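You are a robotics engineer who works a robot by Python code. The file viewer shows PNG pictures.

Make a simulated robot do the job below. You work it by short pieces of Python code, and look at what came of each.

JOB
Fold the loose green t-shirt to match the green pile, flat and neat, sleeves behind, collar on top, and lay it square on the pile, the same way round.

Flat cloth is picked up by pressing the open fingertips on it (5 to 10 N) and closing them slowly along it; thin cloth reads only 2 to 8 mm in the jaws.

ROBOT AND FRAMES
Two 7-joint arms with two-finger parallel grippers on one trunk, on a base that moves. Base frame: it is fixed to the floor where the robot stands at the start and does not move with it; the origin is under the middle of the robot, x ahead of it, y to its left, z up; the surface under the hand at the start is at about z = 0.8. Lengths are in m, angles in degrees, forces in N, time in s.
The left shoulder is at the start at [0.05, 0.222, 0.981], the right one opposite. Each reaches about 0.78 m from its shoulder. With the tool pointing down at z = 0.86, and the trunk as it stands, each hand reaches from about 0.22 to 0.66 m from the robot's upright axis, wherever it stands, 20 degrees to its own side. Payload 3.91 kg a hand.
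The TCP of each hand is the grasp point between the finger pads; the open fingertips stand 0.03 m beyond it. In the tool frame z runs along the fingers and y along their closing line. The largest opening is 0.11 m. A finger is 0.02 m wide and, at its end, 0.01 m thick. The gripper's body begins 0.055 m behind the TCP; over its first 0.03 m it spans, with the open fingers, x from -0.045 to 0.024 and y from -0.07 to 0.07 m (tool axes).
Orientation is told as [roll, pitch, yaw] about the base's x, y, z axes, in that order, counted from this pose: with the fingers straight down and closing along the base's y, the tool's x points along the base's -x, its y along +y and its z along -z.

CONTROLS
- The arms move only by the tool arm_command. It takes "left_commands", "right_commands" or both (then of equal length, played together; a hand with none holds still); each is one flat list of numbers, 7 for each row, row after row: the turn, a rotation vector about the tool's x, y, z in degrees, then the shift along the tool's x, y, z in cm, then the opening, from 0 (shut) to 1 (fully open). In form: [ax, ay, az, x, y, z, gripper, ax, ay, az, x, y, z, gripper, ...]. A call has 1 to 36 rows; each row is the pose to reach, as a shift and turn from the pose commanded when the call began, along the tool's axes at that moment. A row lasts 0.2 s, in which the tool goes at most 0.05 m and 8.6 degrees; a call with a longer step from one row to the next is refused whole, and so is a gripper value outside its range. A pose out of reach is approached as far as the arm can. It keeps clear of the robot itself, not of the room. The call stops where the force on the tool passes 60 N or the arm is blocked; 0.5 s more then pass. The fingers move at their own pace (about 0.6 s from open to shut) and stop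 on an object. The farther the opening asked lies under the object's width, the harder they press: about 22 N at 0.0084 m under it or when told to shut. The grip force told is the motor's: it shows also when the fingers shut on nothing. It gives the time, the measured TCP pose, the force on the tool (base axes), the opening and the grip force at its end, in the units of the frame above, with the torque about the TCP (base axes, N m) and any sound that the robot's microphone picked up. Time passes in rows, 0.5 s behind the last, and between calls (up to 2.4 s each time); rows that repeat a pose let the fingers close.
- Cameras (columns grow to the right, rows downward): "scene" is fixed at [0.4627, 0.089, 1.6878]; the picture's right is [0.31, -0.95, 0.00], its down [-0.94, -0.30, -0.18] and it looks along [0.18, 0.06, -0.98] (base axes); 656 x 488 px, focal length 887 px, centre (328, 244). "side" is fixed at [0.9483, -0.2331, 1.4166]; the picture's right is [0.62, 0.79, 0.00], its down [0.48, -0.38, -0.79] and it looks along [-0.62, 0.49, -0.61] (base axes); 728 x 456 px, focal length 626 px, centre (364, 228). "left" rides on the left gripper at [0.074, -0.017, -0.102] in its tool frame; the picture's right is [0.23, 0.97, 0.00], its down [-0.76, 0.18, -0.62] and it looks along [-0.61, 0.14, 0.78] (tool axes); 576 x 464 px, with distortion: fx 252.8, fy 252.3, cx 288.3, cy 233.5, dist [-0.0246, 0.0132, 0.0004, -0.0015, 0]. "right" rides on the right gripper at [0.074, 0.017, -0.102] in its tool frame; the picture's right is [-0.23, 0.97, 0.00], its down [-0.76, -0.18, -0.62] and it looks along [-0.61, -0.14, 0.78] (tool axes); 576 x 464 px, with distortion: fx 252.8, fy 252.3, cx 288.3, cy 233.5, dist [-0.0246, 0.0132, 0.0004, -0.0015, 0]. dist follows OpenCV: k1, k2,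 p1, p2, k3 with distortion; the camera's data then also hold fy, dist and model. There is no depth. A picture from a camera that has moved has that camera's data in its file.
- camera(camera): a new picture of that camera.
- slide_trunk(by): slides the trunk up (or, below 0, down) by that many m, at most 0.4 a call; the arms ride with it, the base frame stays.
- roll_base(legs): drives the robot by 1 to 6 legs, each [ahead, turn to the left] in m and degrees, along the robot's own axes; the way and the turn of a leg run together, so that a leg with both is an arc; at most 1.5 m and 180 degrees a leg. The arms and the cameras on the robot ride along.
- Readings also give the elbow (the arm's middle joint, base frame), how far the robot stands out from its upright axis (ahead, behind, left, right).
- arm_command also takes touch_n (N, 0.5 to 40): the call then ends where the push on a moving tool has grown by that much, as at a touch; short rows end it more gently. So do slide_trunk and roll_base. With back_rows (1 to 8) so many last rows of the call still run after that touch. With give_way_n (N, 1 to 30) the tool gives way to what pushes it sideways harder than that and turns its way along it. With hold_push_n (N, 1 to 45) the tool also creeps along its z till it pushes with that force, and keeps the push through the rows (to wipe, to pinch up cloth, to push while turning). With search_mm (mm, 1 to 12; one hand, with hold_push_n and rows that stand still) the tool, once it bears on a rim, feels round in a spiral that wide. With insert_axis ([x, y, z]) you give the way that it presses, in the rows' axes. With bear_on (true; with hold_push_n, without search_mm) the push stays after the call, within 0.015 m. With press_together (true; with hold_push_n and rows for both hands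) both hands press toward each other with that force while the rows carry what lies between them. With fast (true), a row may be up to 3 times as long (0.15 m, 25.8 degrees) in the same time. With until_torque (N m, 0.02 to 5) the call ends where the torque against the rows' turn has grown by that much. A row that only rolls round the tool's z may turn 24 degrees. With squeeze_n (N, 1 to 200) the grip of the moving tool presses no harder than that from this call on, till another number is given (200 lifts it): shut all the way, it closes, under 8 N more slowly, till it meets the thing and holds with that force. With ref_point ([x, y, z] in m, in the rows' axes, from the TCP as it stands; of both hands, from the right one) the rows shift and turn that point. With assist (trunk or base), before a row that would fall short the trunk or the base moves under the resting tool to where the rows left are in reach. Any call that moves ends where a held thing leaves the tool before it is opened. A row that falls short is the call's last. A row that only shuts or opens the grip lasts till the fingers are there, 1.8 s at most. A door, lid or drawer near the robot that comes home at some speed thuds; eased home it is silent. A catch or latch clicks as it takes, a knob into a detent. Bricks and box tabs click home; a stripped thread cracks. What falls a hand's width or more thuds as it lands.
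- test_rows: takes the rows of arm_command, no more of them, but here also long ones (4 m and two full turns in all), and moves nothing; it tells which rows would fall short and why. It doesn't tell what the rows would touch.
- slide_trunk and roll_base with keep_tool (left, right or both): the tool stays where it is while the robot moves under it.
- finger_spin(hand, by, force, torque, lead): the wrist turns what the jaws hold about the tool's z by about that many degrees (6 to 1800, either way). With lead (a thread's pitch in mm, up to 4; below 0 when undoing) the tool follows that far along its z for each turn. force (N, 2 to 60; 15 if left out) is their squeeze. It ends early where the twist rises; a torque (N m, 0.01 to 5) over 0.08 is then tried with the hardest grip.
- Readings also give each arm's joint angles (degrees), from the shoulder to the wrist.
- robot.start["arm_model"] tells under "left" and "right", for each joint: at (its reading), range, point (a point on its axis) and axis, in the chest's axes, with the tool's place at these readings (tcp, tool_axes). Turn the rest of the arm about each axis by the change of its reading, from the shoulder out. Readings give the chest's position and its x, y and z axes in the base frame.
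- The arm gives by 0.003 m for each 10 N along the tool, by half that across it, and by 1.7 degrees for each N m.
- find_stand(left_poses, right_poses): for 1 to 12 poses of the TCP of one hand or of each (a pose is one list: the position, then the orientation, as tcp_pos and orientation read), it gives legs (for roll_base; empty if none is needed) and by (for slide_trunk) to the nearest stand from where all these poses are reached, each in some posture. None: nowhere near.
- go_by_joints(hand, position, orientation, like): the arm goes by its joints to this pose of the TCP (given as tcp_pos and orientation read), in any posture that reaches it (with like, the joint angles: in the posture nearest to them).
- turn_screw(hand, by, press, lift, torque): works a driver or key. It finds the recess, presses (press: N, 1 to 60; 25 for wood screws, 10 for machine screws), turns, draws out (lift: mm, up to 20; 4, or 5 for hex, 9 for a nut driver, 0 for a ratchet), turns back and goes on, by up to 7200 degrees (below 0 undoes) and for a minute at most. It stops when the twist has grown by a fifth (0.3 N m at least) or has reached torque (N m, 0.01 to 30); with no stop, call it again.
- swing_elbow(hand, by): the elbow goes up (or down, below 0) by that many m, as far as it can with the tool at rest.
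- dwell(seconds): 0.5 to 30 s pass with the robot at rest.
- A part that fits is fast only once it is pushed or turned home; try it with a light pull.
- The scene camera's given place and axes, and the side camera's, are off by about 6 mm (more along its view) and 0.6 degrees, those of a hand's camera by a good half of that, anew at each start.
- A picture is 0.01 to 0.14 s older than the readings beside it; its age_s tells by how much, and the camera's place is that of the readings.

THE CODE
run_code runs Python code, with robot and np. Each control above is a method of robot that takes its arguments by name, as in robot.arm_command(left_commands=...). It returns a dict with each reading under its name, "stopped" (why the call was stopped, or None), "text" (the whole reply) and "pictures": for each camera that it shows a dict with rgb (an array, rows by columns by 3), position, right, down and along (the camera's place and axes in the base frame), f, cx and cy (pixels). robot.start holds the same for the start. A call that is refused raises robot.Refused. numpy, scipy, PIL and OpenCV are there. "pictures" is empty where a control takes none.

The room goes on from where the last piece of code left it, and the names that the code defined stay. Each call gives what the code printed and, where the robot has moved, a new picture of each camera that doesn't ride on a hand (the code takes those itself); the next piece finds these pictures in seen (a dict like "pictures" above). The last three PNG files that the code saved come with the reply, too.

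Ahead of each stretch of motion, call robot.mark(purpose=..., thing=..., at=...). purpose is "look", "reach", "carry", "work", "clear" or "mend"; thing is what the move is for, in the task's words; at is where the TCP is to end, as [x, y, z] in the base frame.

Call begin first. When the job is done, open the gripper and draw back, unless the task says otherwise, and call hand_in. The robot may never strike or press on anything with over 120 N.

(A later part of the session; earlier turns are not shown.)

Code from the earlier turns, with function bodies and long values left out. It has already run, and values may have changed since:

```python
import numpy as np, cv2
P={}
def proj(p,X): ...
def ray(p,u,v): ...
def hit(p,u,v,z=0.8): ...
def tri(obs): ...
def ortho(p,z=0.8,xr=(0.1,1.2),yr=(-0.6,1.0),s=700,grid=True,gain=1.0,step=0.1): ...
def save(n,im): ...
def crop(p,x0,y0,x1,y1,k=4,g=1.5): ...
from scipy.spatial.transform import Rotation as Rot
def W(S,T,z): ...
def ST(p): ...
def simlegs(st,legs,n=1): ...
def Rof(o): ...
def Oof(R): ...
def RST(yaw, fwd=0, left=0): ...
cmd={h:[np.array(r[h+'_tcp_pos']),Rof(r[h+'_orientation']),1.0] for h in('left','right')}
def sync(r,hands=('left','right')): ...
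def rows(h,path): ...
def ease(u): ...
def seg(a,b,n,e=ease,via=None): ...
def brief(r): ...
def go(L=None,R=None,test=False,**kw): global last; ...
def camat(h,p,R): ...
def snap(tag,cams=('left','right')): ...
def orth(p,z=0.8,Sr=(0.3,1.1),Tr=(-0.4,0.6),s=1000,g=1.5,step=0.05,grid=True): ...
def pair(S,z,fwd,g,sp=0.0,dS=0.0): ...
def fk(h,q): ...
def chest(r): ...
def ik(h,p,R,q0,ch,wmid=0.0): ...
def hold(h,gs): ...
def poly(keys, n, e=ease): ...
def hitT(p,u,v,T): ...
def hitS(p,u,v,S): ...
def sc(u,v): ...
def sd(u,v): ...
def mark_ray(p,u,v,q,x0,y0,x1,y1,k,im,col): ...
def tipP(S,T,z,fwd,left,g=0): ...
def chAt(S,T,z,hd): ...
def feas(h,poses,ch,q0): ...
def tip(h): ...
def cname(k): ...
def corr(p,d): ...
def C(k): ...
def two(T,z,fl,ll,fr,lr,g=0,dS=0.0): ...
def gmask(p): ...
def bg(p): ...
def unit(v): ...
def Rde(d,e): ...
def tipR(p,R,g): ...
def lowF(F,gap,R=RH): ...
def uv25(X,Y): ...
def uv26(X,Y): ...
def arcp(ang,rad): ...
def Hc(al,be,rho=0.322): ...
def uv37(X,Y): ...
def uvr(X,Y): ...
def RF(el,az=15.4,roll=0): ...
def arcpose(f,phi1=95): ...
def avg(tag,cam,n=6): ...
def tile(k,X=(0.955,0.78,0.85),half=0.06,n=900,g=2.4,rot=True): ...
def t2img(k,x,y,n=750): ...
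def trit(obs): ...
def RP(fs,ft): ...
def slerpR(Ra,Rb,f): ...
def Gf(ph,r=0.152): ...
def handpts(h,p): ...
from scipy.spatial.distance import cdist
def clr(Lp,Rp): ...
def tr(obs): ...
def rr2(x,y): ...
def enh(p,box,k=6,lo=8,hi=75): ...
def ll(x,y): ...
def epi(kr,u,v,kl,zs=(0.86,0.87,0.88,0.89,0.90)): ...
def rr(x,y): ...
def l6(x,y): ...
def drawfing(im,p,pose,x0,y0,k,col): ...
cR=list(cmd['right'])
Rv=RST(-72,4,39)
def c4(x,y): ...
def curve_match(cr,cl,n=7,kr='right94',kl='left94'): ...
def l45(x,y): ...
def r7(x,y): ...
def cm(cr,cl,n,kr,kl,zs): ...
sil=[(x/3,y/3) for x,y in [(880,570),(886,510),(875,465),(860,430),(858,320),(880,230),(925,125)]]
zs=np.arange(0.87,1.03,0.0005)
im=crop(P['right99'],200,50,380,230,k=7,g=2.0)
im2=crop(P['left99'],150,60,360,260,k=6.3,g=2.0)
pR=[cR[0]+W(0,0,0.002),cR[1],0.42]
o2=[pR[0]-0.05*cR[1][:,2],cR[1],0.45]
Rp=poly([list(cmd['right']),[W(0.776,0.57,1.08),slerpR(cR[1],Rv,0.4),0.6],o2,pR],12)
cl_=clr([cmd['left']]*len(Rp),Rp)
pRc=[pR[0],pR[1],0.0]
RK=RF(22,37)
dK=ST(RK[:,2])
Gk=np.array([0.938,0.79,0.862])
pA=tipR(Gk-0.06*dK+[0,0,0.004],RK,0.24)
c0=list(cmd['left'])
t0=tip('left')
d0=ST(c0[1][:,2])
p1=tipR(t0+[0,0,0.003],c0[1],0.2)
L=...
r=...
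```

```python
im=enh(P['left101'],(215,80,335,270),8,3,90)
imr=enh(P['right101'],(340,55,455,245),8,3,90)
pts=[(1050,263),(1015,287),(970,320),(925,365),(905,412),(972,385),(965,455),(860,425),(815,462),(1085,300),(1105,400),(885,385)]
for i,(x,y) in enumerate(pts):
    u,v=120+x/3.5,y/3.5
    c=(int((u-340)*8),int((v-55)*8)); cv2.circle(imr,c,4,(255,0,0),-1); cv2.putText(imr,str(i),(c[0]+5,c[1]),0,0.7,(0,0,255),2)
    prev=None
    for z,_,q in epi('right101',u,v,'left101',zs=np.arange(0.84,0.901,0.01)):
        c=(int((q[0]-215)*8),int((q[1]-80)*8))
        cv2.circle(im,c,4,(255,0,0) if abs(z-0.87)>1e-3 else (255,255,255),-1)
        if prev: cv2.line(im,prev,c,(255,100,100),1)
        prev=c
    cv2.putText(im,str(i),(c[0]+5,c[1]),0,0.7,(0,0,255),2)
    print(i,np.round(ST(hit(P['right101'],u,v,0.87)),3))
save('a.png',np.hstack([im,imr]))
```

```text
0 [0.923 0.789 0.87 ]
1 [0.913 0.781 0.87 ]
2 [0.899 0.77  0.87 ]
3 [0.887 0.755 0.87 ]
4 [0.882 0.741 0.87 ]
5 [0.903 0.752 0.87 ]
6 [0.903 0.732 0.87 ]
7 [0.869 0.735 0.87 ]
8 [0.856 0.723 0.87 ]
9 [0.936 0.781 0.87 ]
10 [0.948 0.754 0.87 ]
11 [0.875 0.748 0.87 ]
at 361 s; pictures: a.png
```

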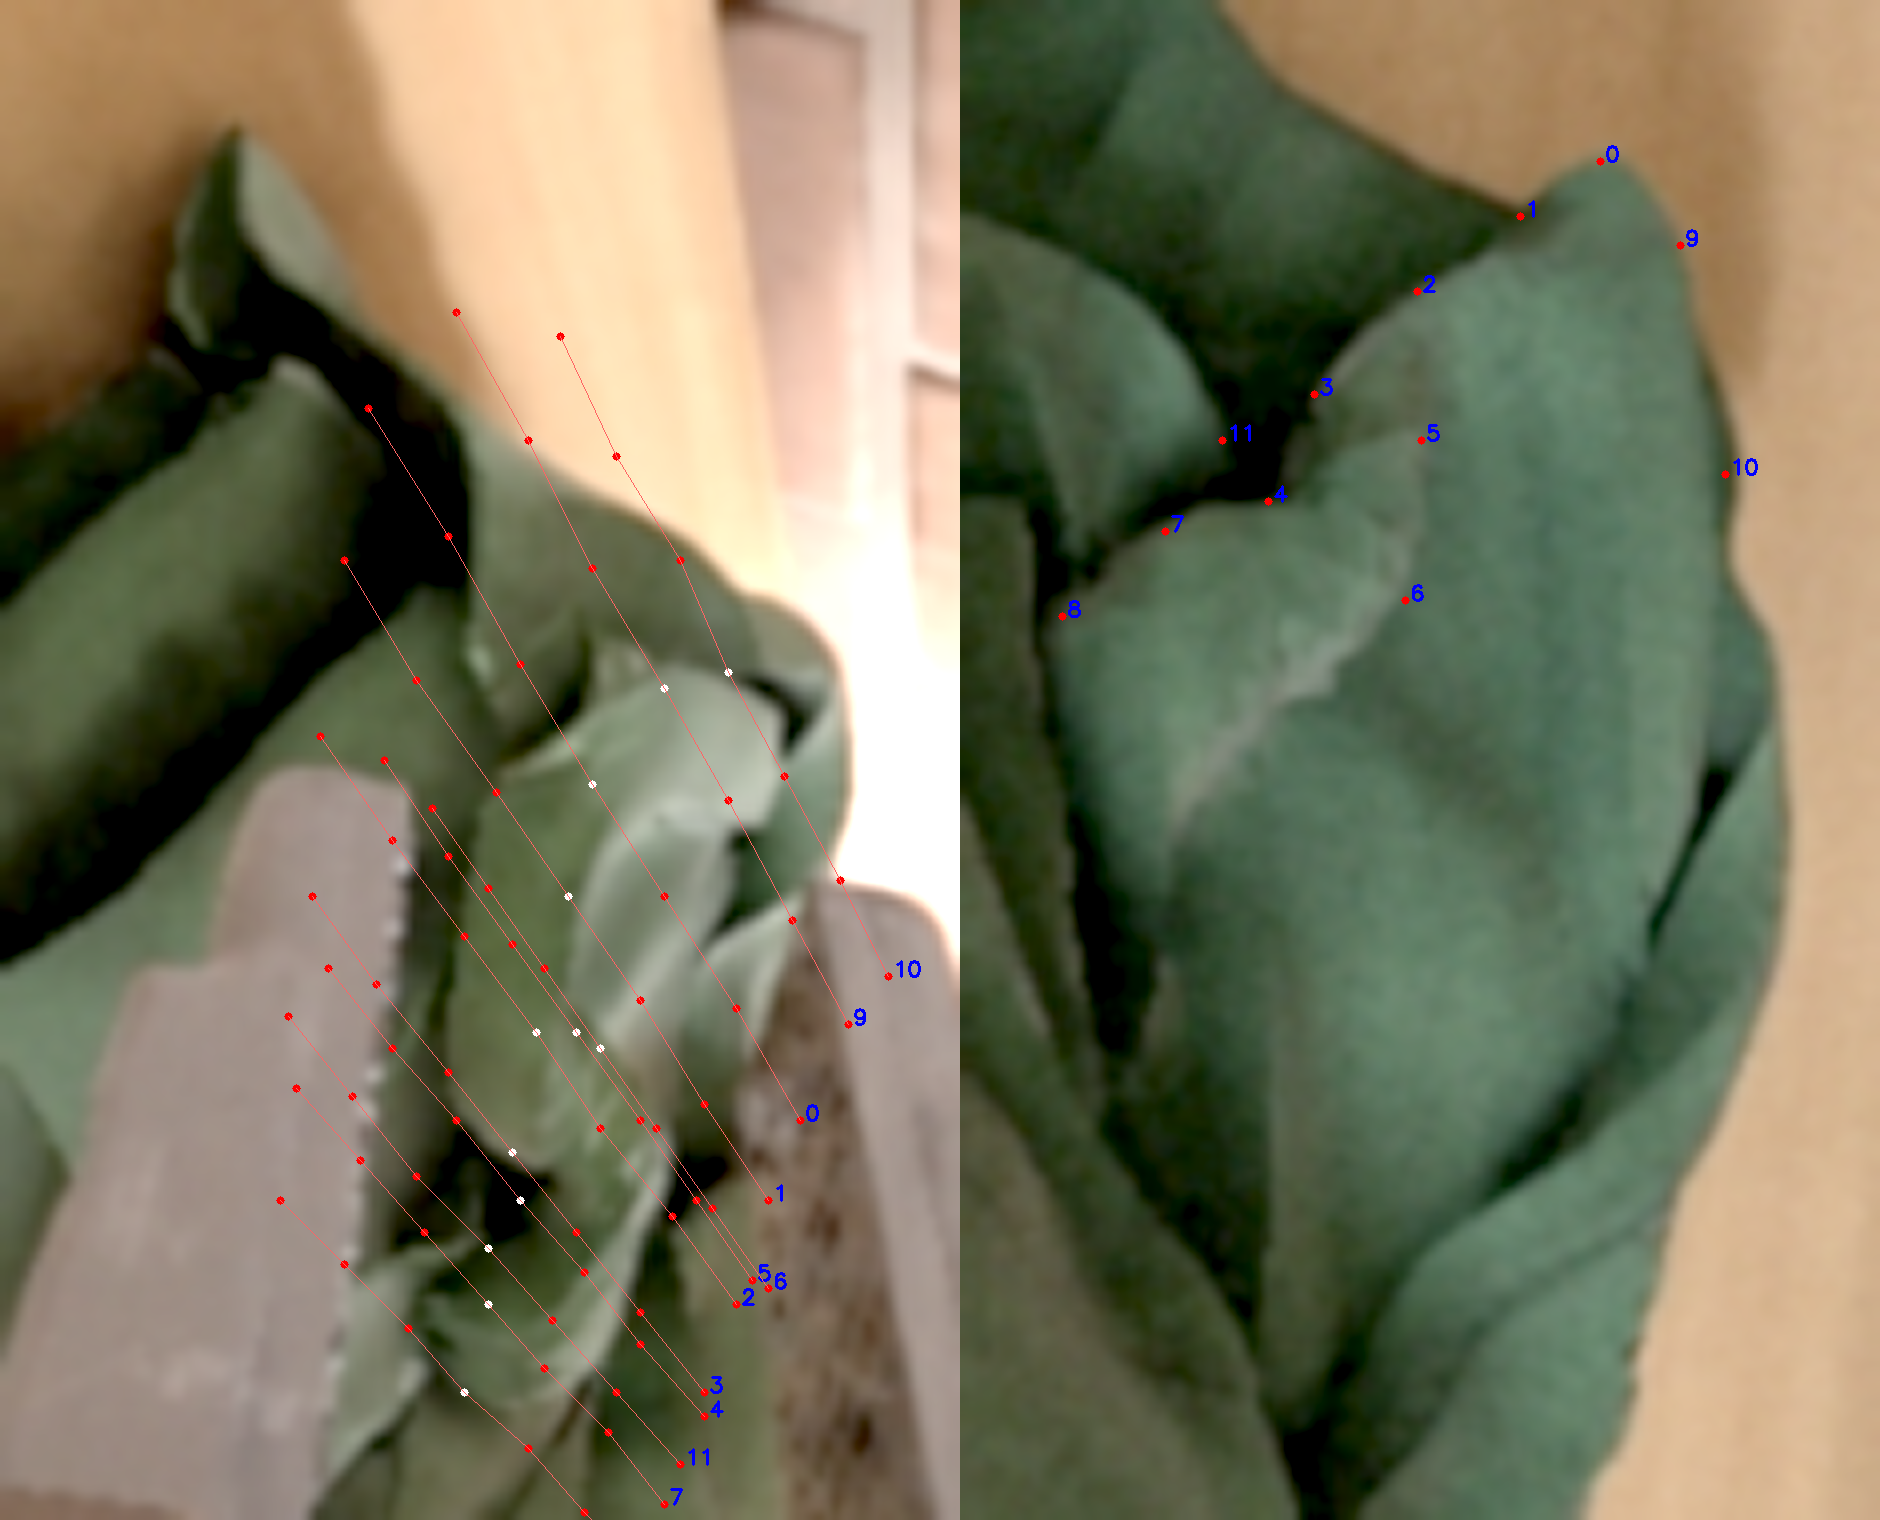

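```python
print('top shirt corner',tr([('left101',267,154.4),('left97',245.6,145.6),('left81',284,153),('left77',276,27.5)]))
print('top shirt neck tip',tr([('left101',205.4,207),('left97',179.3,186.2),('left81',214.3,231.4)]))
print('2nd shirt corner',tr([('left101',250,125.5),('left97',60+770/4.5,518/4.5),('left81',150+300/2.8,395/2.8),('left77',200+145/4,57/4)]))
def l8(x,y): return (215+x/8,80+y/8)
print('K2',tr([('left101',*l8(468,570)),('right101',420,75.1)]))
# hem curve from two left views + top view
hem101=[l8(*p) for p in [(237,130),(240,230),(300,300),(400,370),(460,430),(468,570),(468,650),(500,740)]]
hem95=[(x/2.8,y/2.8) for x,y in [(478,580),(430,608),(380,640),(300,680),(240,715)]]
hem96=[(x/2.8,y/2.8) for x,y in [(495,418),(460,455),(420,482),(340,495),(280,520),(260,550),(262,578)]]
a=cm(hem95,hem101,6,'left95','left101',np.arange(0.79,0.88,0.0005))
im=enh(P['left101'],(215,80,335,270),8,3,90)
for G_,col in [((0.943,0.792,0.857),(255,0,0))]:
    drawfing(im,P['left101'],tipR(G_,RF(18,37),0.18),215,80,8,col)
save('a.png',im)
```

```text
top shirt corner (array([0.9385, 0.7878, 0.8428]), [[0.2, -5.3], [3.9, -6.6], [-0.1, 5.7], [-0.0, 15.0]])
top shirt neck tip (array([0.8782, 0.8284, 0.8358]), [[-0.4, -0.5], [0.4, 0.0], [-0.0, 0.5]])
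2nd shirt corner (array([0.9457, 0.8052, 0.8297]), [[-0.3, -0.2], [0.4, -0.1], [-0.9, 0.4], [1.3, 0.3]])
K2 (array([0.9357, 0.802 , 0.8542]), [[1.1, -0.7], [-1.1, 0.1]])
[0.976 0.78  0.801] 0.2
[0.967 0.788 0.808] 0.1
[0.959 0.795 0.816] 0.1
[0.954 0.8   0.826] 0.2
[0.95  0.804 0.838] 0.1
[0.945 0.806 0.848] 0.1
at 361 s; pictures: a.png
```

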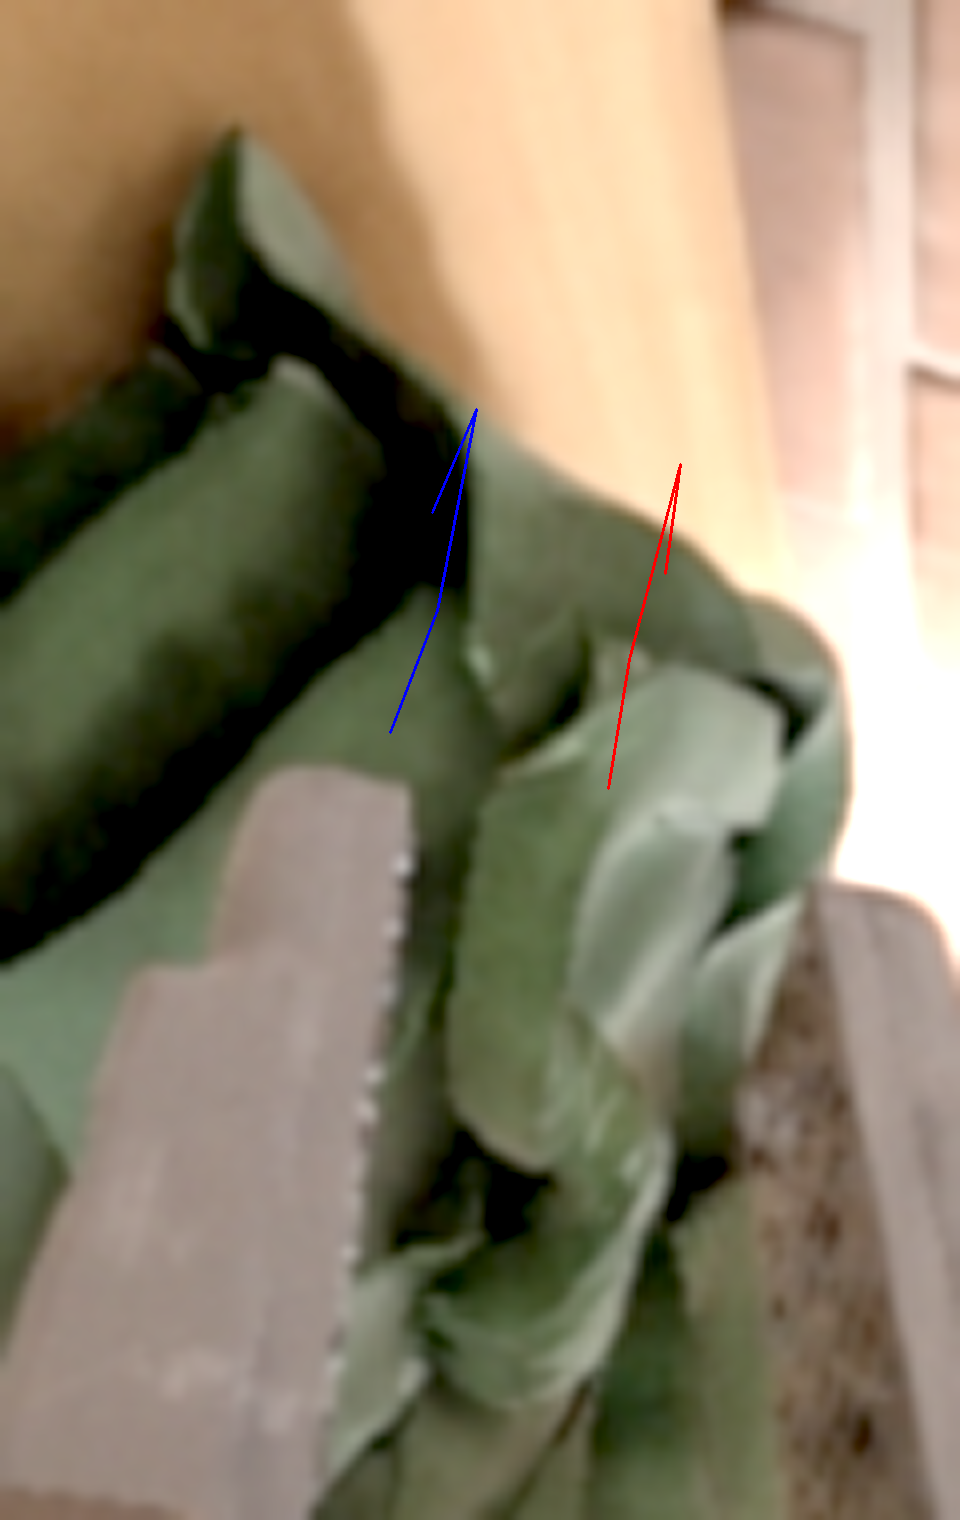

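```python
RK=RF(23,38,-18); gp=0.02
F0=np.array([0.934,0.818,0.8455]); F1=np.array([0.941,0.7925,0.8455])
p0=lowF(F0,gp,RK); p1=lowF(F1,gp,RK)
print(ST(RK[:,1]),ST(RK[:,0]))
L=poly([list(cmd['left']),lowF(F0+[-0.01,0.015,0.008],gp,RK),p0],7)
print(robot.test_rows(left_commands=rows('left',L+[p1]))['text'][:300])
print([round(float(handpts('left',l)[:,2].min()),3) for l in L+[p1]])
r=go(L=L)
for c in ['left','right']: avg('102',c,8)
im=enh(P['left102'],(215,80,365,270),7,3,90); drawfing(im,P['left102'],p1,215,80,7,(255,0,0))
imr=enh(P['right102'],(340,20,465,210),7,3,90); drawfing(imr,P['right102'],p1,340,20,7,(255,0,0))
save('a.png',np.hstack([im,imr]))
```

```text
[ 0.47229307 -0.10258076  0.87545214] [ 0.67510622  0.68067529 -0.28445164]
left hand would fall short: row 4, 5, 6, 7, 8 (row 4: joint 4 at its end (1 is at the shoulder); short by 0.012 m and 5.0 degrees; the last pose is in reach with the trunk moved by -0.05 m; with assist the robot looks for a place from which the rows are in reach)
[0.851, 0.844, 0.837, 0.829, 0.825, 0.822, 0.819, 0.819]
t 363.7 stopped None
  left ST [0.9007 0.8541 0.8822] o [66.4, -10.7, -131.2] F [0.  2.3 2.2] gap 0.0206 gf 0.0 q [63.2, 25.8, 18.8, 3.3, -115.7, 74.9, -4.7] elb [0.565 0.863 1.077]
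  right ST [0.7757 0.6364 0.9932] o [18.9, 26.6, -58.5] F [ 1.9  1.3 -0.9] gap 0.0038 gf 21.8 q [107.2, -1.1, -122.0, 71.6, -47.6, 36.5, -56.9] elb [0.616 0.306 1.258]
  chest [0.275 0.5   1.18 ] [0.215, 0.5243, 7.3]
at 364 s; pictures: scene, side, a.png
```

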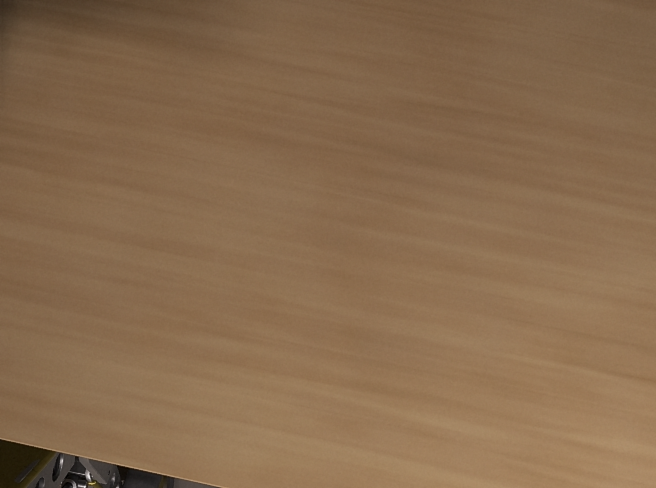

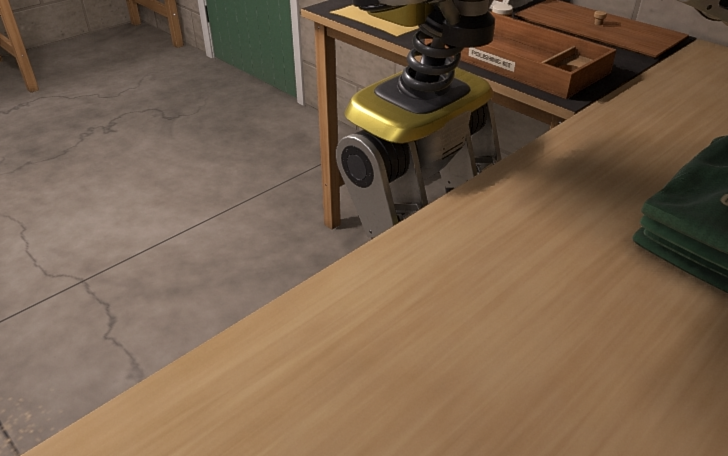

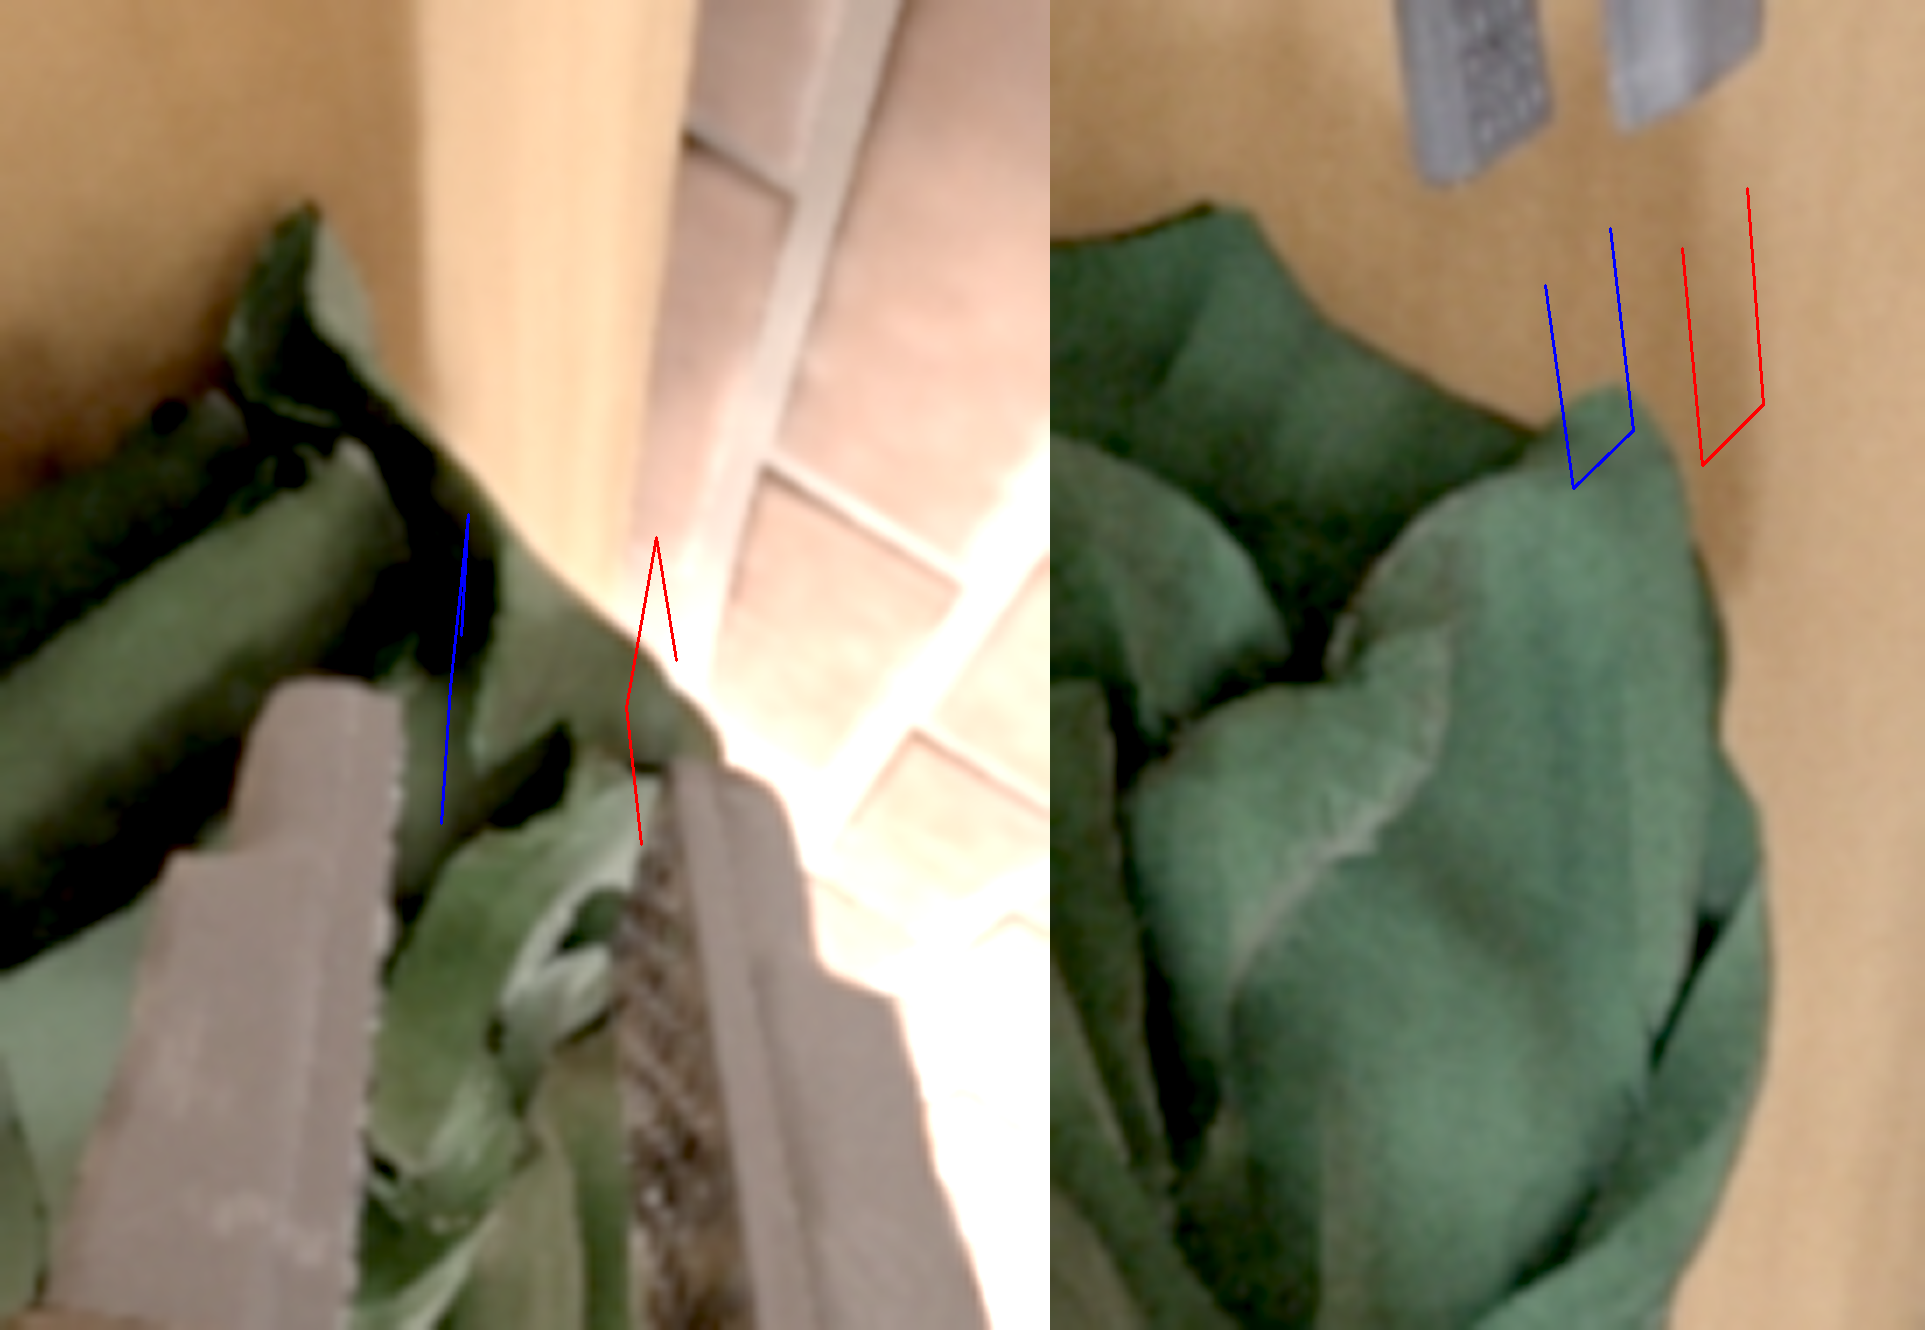

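```python
sync(r,('left',)); cmd['left'][2]=0.02/0.11
SH=np.array([0.325,0.72,1.16])
def wr(p): return round(float(np.linalg.norm(ST(p[0]-0.19*p[1][:,2])-SH)),3)
print(tip('left'),ST(cmd['left'][1][:,2]),wr(cmd['left']))
RK=RF(25,45,-15); gp=0.02
F0=np.array([0.929,0.812,0.8455]); F1=np.array([0.942,0.790,0.8455])
p0=lowF(F0,gp,RK); p1=lowF(F1,gp,RK)
L=poly([list(cmd['left']),lowF(F0+[-0.012,0.012,0.008],gp,RF(24,44,-14)),p0],7)
print([wr(l) for l in L+[p1]])
print(robot.test_rows(left_commands=rows('left',L+seg(p0,p1,4)))['text'][:300])
print([round(float(handpts('left',l)[:,2].min()),3) for l in L+[p1]])
im=enh(P['left102'],(215,80,365,270),7,3,90); drawfing(im,P['left102'],p1,215,80,7,(255,0,0)); drawfing(im,P['left102'],cmd['left'],215,80,7,(255,255,0))
imr=enh(P['right102'],(340,20,465,210),7,3,90); drawfing(imr,P['right102'],p1,340,20,7,(255,0,0)); drawfing(imr,P['right102'],cmd['left'],340,20,7,(255,255,0))
save('a.png',np.hstack([im,imr]))
```

```text
[0.91767911 0.83237404 0.87039836] [ 0.56554875 -0.72484511 -0.39338808] 0.578
[0.574, 0.568, 0.56, 0.561, 0.562, 0.563, 0.564, 0.566]
every row is in reach
[0.835, 0.832, 0.83, 0.828, 0.826, 0.824, 0.823, 0.823]
at 364 s; pictures: scene, side, a.png
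```

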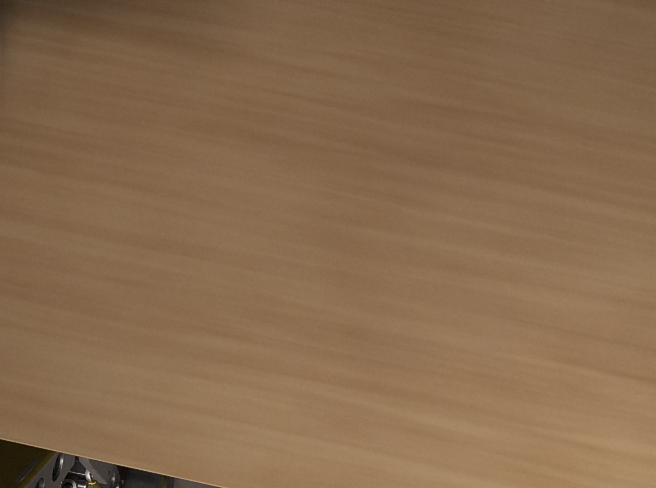

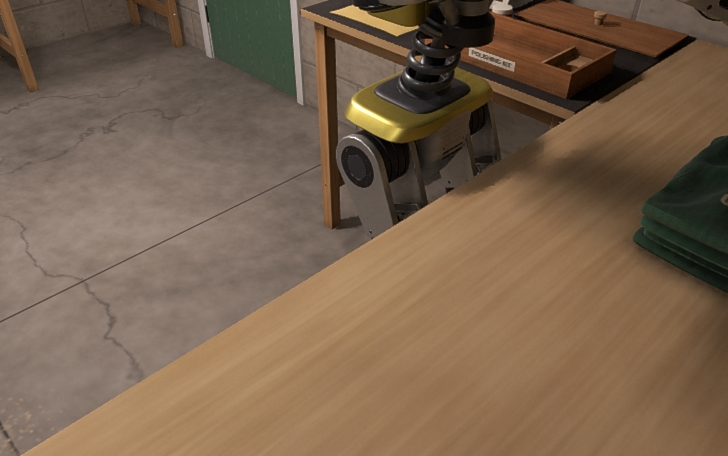

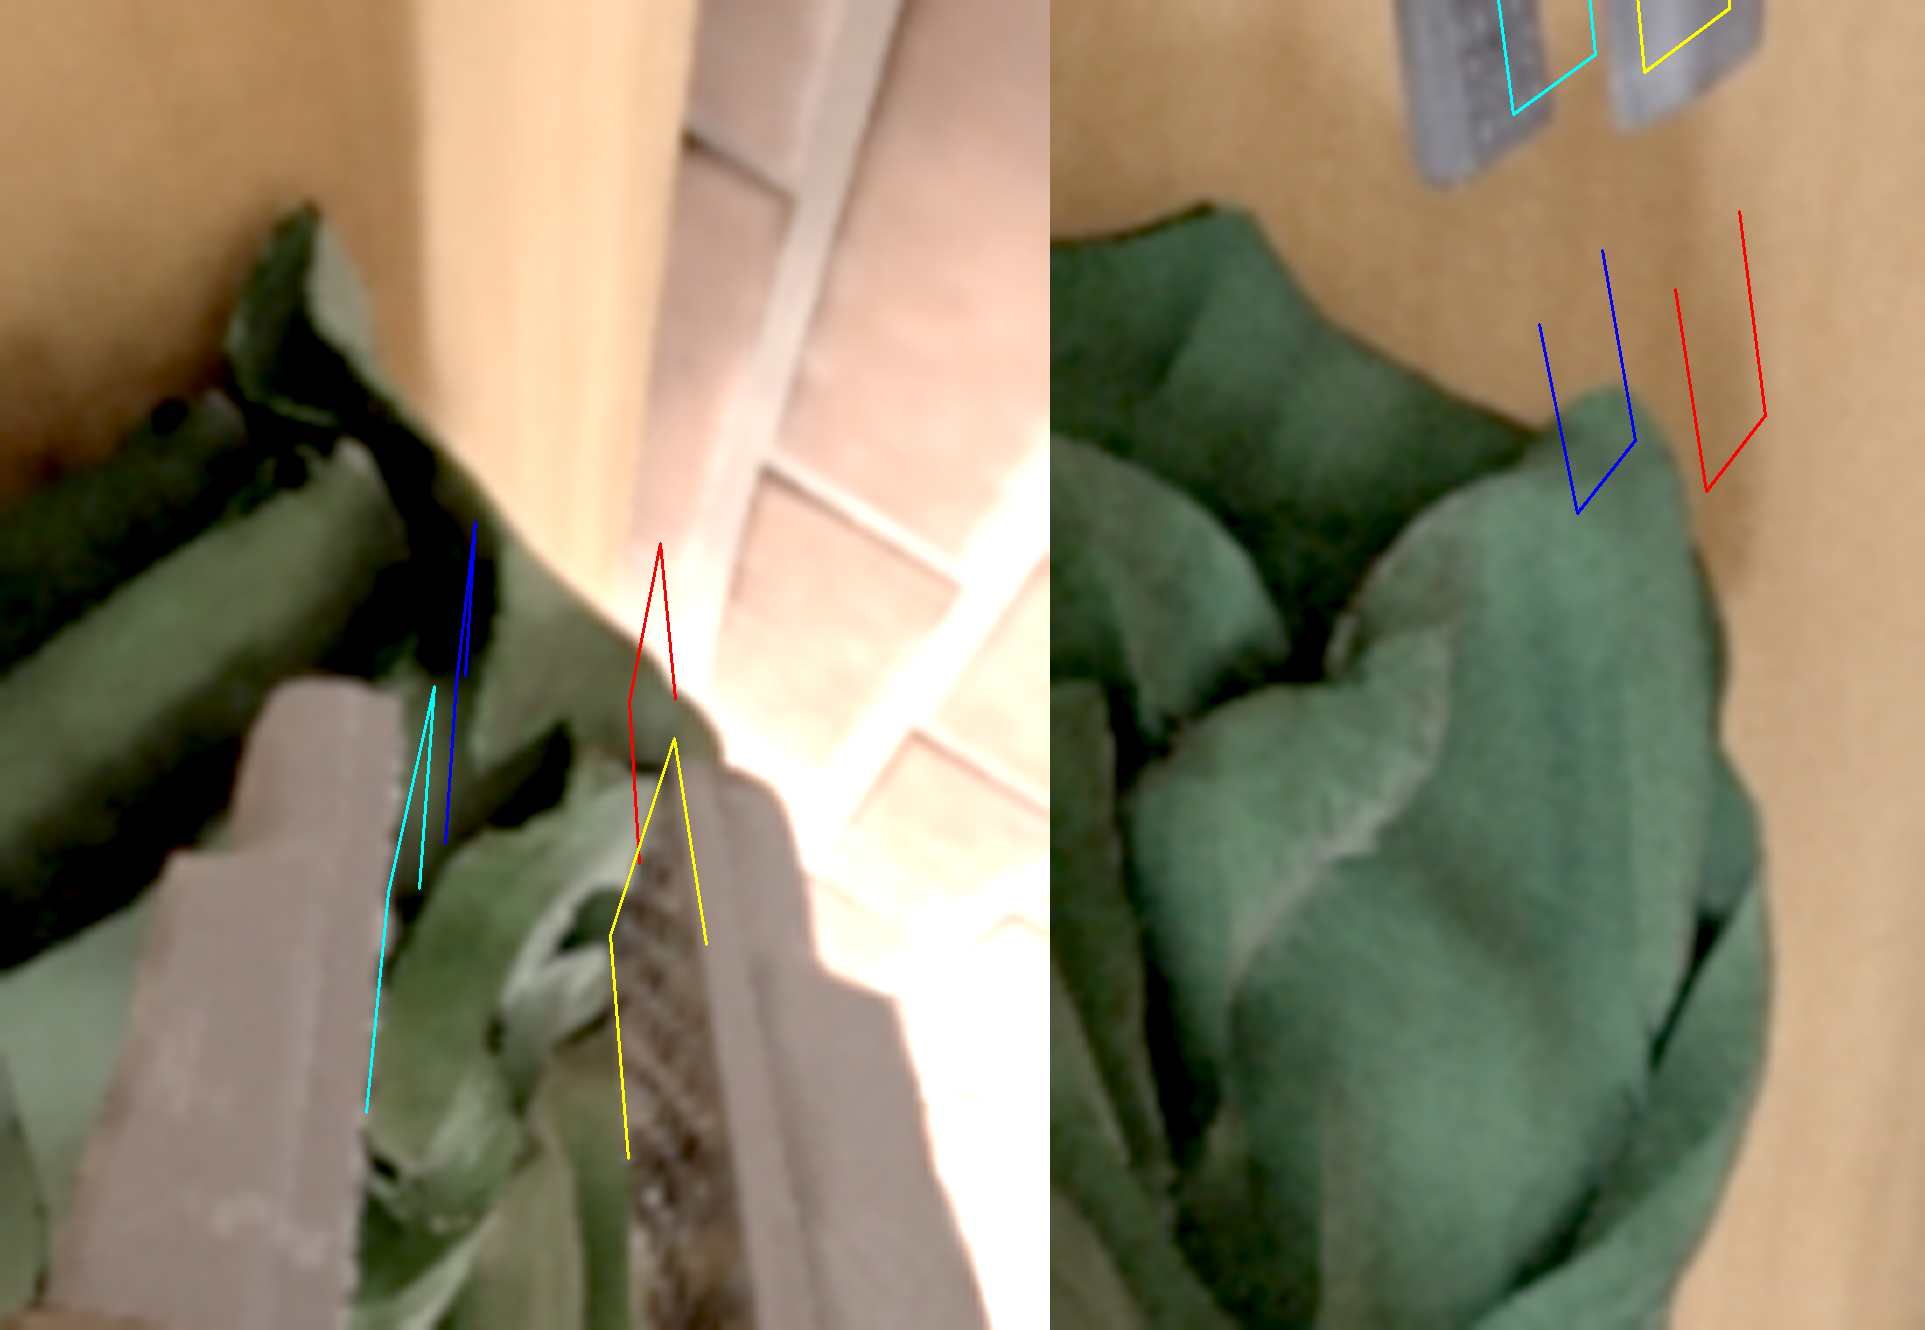

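```python
def posefrom(p,h='left'):
    Rs=Rof(robot.start[h+'_orientation'])
    M0=np.stack([P[h][k] for k in('right','down','along')],1); M=np.stack([p[k] for k in('right','down','along')],1)
    R=M@np.linalg.inv(M0)@Rs
    return [p['position']-R@np.array([0.074,-0.017 if h=='left' else 0.017,-0.102]),R]
for t in ['101','102','84','81']:
    q=posefrom(P['left'+t]); print(t,np.round(ST(q[0]),4),np.round(ST(q[0]+0.03*q[1][:,2]),4))
print(np.round(ST(cmd['left'][0]),4))
def fc(q,g,sg,x): return q[0]+q[1]@np.array([x,sg*g/2,0.03])
q=posefrom(P['left101']); print('101 model',[np.round(proj(P['right101'],fc(q,0.0276,sg,x)),1).tolist() for sg in(-1,1) for x in(-0.01,0.01)],' seen',[(120+x/3.5,y/3.5) for x,y in[(965,98),(1020,68),(1052,68),(1110,35)]])
q=posefrom(P['left102']); print('102 model',[np.round(proj(P['right102'],fc(q,0.0206,sg,x)),1).tolist() for sg in(-1,1) for x in(-0.01,0.01)],' seen',[(340+(x-1050)/7,20+y/7) for x,y in[(1470,180),(1550,122),(1615,135),(1700,80)]])
```

```text
101 [0.8876 0.8562 0.8965] [0.9043 0.8341 0.8849]
102 [0.9009 0.8528 0.8801] [0.9179 0.831  0.8683]
84 [0.8858 0.816  0.898 ] [0.8978 0.8025 0.8741]
81 [0.9105 0.8151 0.9065] [0.9201 0.8024 0.881 ]
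[0.9007 0.8541 0.8822]
101 model [[401.0, 22.0], [417.1, 12.2], [423.8, 14.2], [441.6, 3.3]]  seen [(395.7142857142857, 28.0), (411.42857142857144, 19.428571428571427), (420.57142857142856, 19.428571428571427), (437.14285714285717, 10.0)]
102 model [[404.7, 39.2], [416.3, 30.6], [423.6, 33.2], [435.7, 24.1]]  seen [(400.0, 45.714285714285715), (411.42857142857144, 37.42857142857143), (420.7142857142857, 39.285714285714285), (432.8571428571429, 31.42857142857143)]
at 364 s; pictures: none, as the robot has not moved
```

```python
r=go(L=L)
for c in ['left','right']: avg('103',c,8)
q=posefrom(P['left103']); print(np.round(ST(q[0]),4),np.round(ST(p0[0]),4))
im=enh(P['left103'],(215,80,365,270),7,3,90); drawfing(im,P['left103'],p1,215,80,7,(255,0,0))
imr=enh(P['right103'],(340,20,465,210),7,3,90); drawfing(imr,P['right103'],p1,344.5,13.5,7,(255,0,0))
save('a.png',np.hstack([im,imr]))
```

```text
t 365.5 stopped None
  left ST [0.9152 0.8313 0.8671] o [64.5, -13.2, -122.6] F [0.8 4.2 0.5] gap 0.0206 gf 0.1 q [47.6, 18.3, 18.9, 32.5, -115.9, 70.3, 15.5] elb [0.539 0.827 1.003]
  right ST [0.7759 0.6364 0.9931] o [18.9, 26.6, -58.5] F [ 1.6  1.4 -1.7] gap 0.0038 gf 21.7 q [107.4, -1.1, -121.9, 71.6, -47.5, 36.6, -56.9] elb [0.616 0.306 1.257]
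  chest [0.275 0.501 1.179] [0.215, 0.5243, 7.3]
[0.9152 0.8299 0.865 ] [0.9145 0.8302 0.8669]
at 366 s; pictures: scene, side, a.png
```

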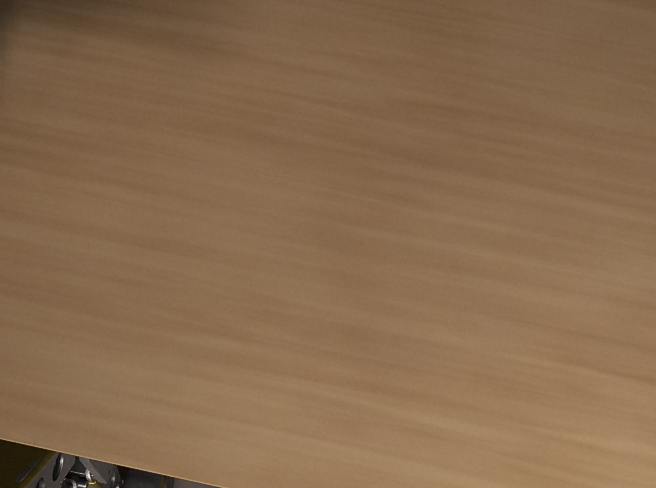

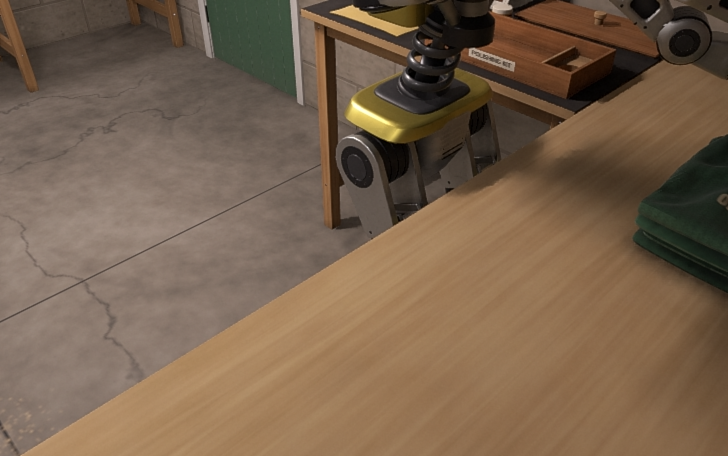

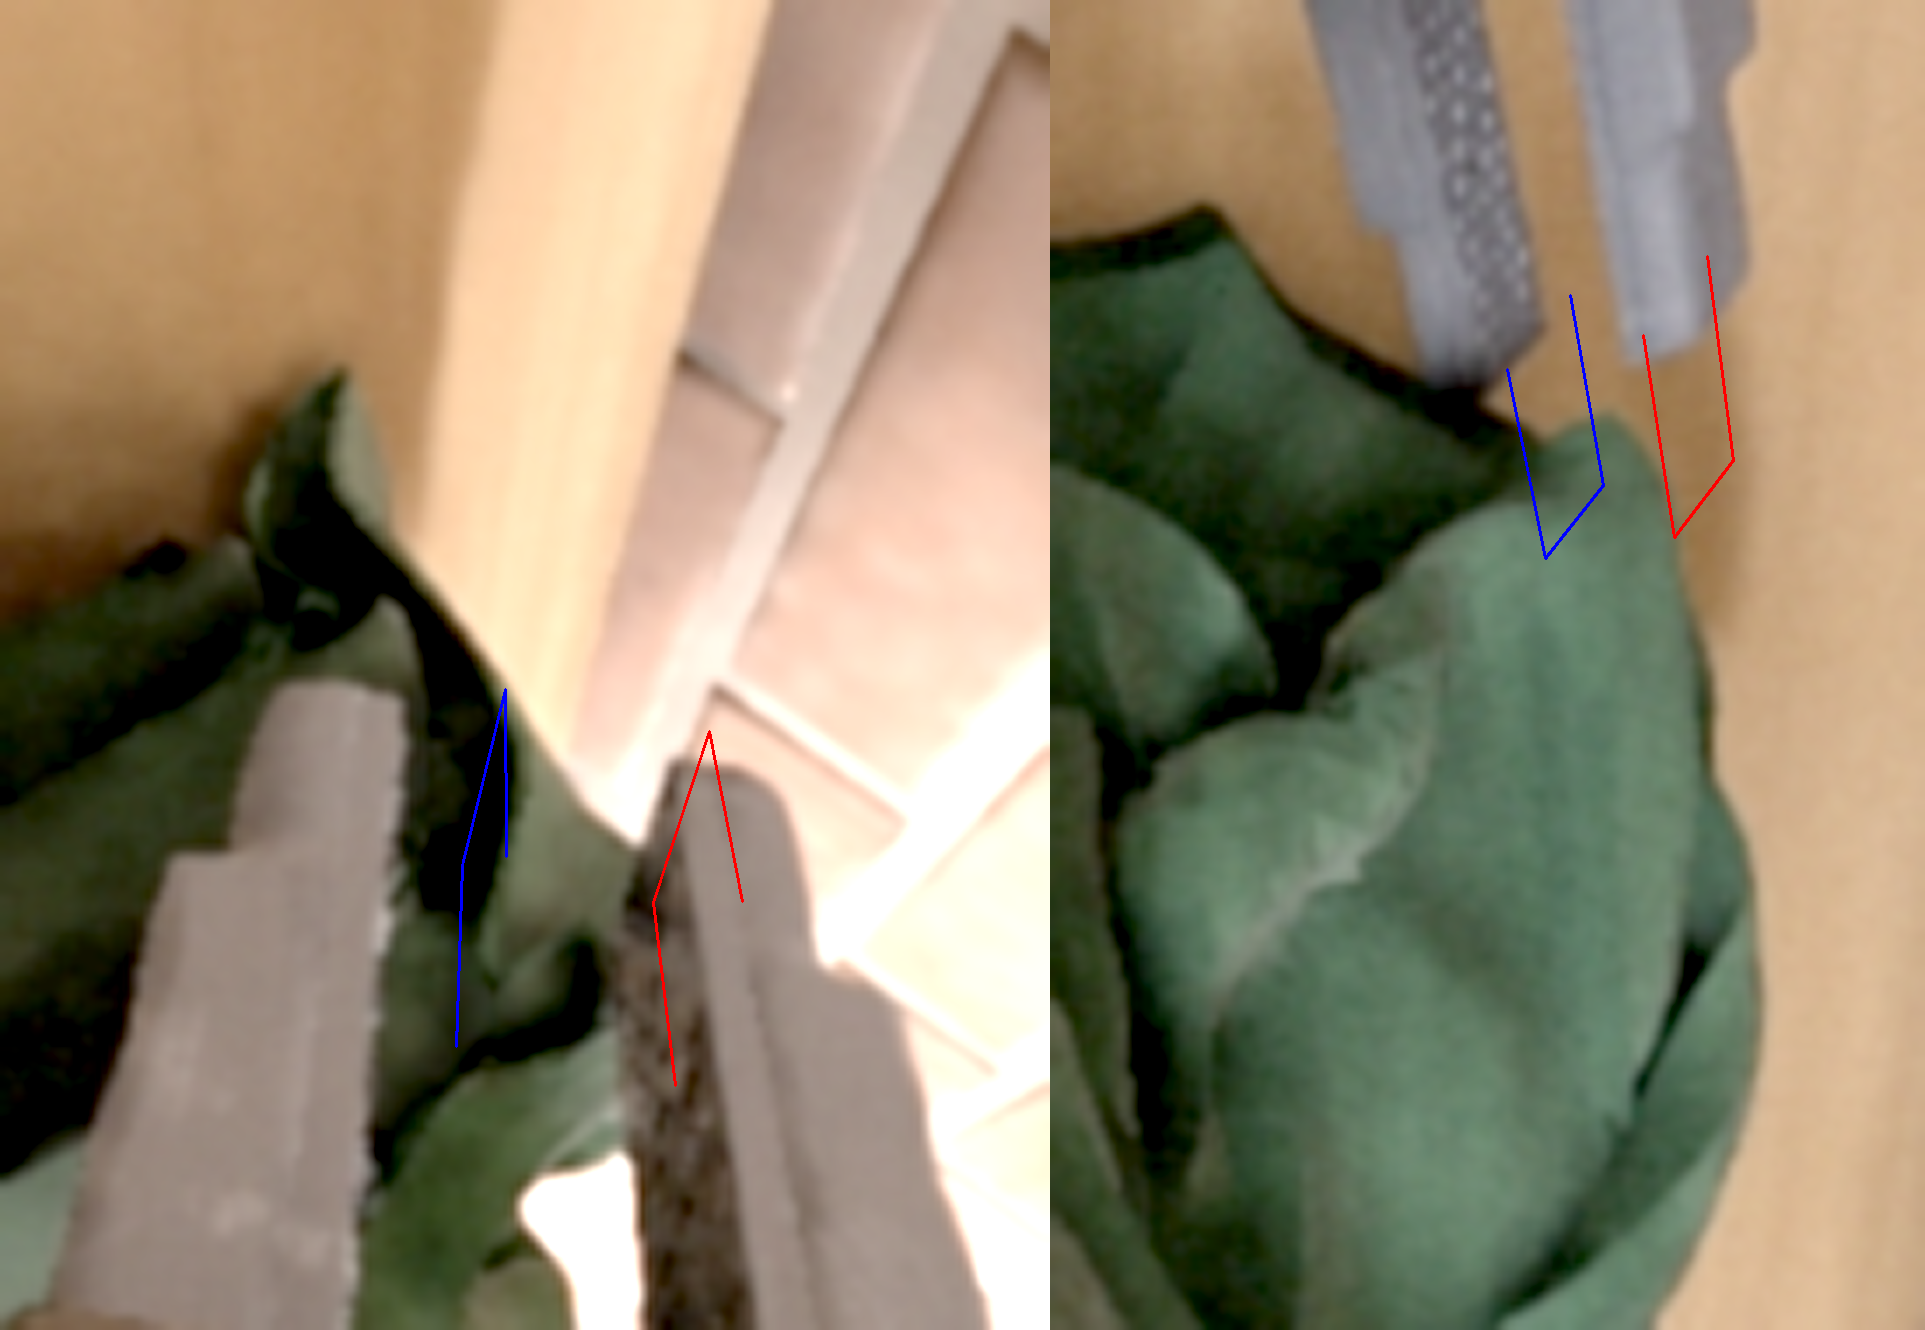

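```python
def r7b(x,y): return (340+(x-1050)/7+4.5,20+y/7-6.5)
def l7(x,y): return (215+x/7,80+y/7)
hemL=[l7(*p) for p in [(335,480),(400,570),(470,650),(510,730),(522,790),(500,880),(483,950),(495,990),(470,1050),(400,1160)]]
a=cm([r7b(*p) for p in [(1640,440),(1605,415),(1560,435),(1530,490),(1450,520),(1390,570)]],hemL,7,'right103','left103',np.arange(0.82,0.89,0.0005))
print('slab edge',[np.round(ST(hit(P['right103'],*r7b(x,y),0.842)),3).tolist() for x,y in [(1230,240),(1290,330),(1400,400),(1520,460)]])
RQ=RP(22,18)
Q=np.array([0.935,0.790,0.857])
pQ=tipR(Q,RQ,0.25); pU=tipR(Q+[-0.006,0.005,0.028],RQ,0.25)
c0=list(cmd['left']); t0=tip('left')
L=poly([c0,tipR(t0+[-0.008,0.012,0.016],slerpR(c0[1],RQ,0.1),0.2),tipR((0.915,0.815,0.905),slerpR(c0[1],RQ,0.6),0.25),pU],14)
print([wr(l) for l in L+[pQ]],[round(np.degrees(Rot.from_matrix(a[1].T@b[1]).magnitude()),1) for a,b in zip([cmd['left']]+L[:-1],L)])
print(robot.test_rows(left_commands=rows('left',L+[pQ]))['text'][:400],min(clr(L,[cmd['right']]*len(L))))
```

```text
[0.948 0.801 0.85 ] 9.2
[0.943 0.805 0.846] 0.1
[0.947 0.81  0.829] 0.1
[0.923 0.786 0.859] 0.2
[0.915 0.781 0.86 ] 0.3
[0.908 0.776 0.86 ] 1.7
[0.904 0.772 0.856] 9.3
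slab edge [[0.878, 0.823, 0.842], [0.89, 0.812, 0.842], [0.91, 0.805, 0.842], [0.933, 0.8, 0.842]]
[0.563, 0.561, 0.56, 0.558, 0.555, 0.553, 0.549, 0.546, 0.544, 0.545, 0.547, 0.548, 0.548, 0.549, 0.558] [np.float64(1.3), np.float64(1.8), np.float64(2.1), np.float64(3.4), np.float64(6.4), np.float64(6.8), np.float64(7.0), np.float64(7.0), np.float64(6.8), np.float64(6.6), np.float64(6.1), np.float64(5.4), np.float64(4.5), np.float64(3.4)]
every row is in reach 0.111
at 366 s; pictures: scene, side
```

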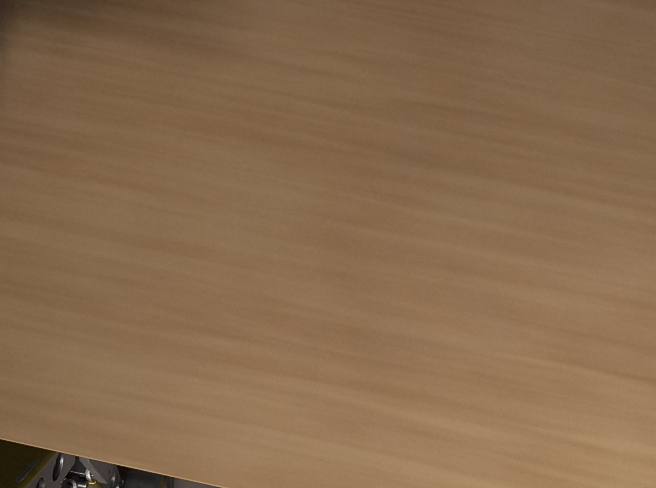

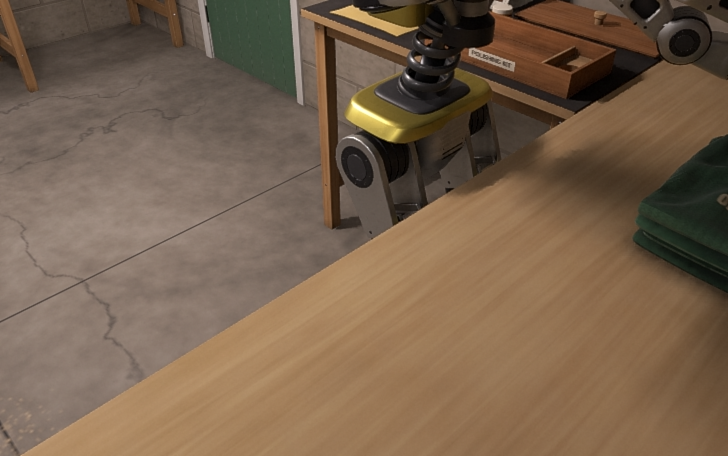

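```python
robot.mark(purpose='mend',thing='lower far flap of the green t-shirt: pinch its hem',at=[float(x) for x in pQ[0]])
r=go(L=L)
for c in ['left','right']: avg('104',c,8)
im=enh(P['left104'],(190,90,400,280),6,3,90); drawfing(im,P['left104'],pQ,190,90,6,(255,0,0))
save('a.png',im)
save('b.png',orth(P['left104'],0.853,(0.87,1.0),(0.70,0.86),7000,g=2.2,step=0.01))
```

```text
t 368.7 stopped None
  left ST [0.9183 0.8037 0.9118] o [19.1, 20.3, -167.2] F [-0.8  2.3  0.9] gap 0.0276 gf 0.0 q [56.4, 19.5, -12.4, 46.7, -139.5, 81.7, -1.9] elb [0.566 0.823 1.039]
  right ST [0.7758 0.6362 0.9932] o [18.9, 26.6, -58.5] F [ 1.6  1.6 -1.5] gap 0.0038 gf 21.8 q [107.3, -1.1, -122.0, 71.6, -47.6, 36.5, -56.9] elb [0.616 0.306 1.257]
  chest [0.275 0.5   1.179] [0.215, 0.5243, 7.3]
at 369 s; pictures: scene, side, a.png, b.png
```

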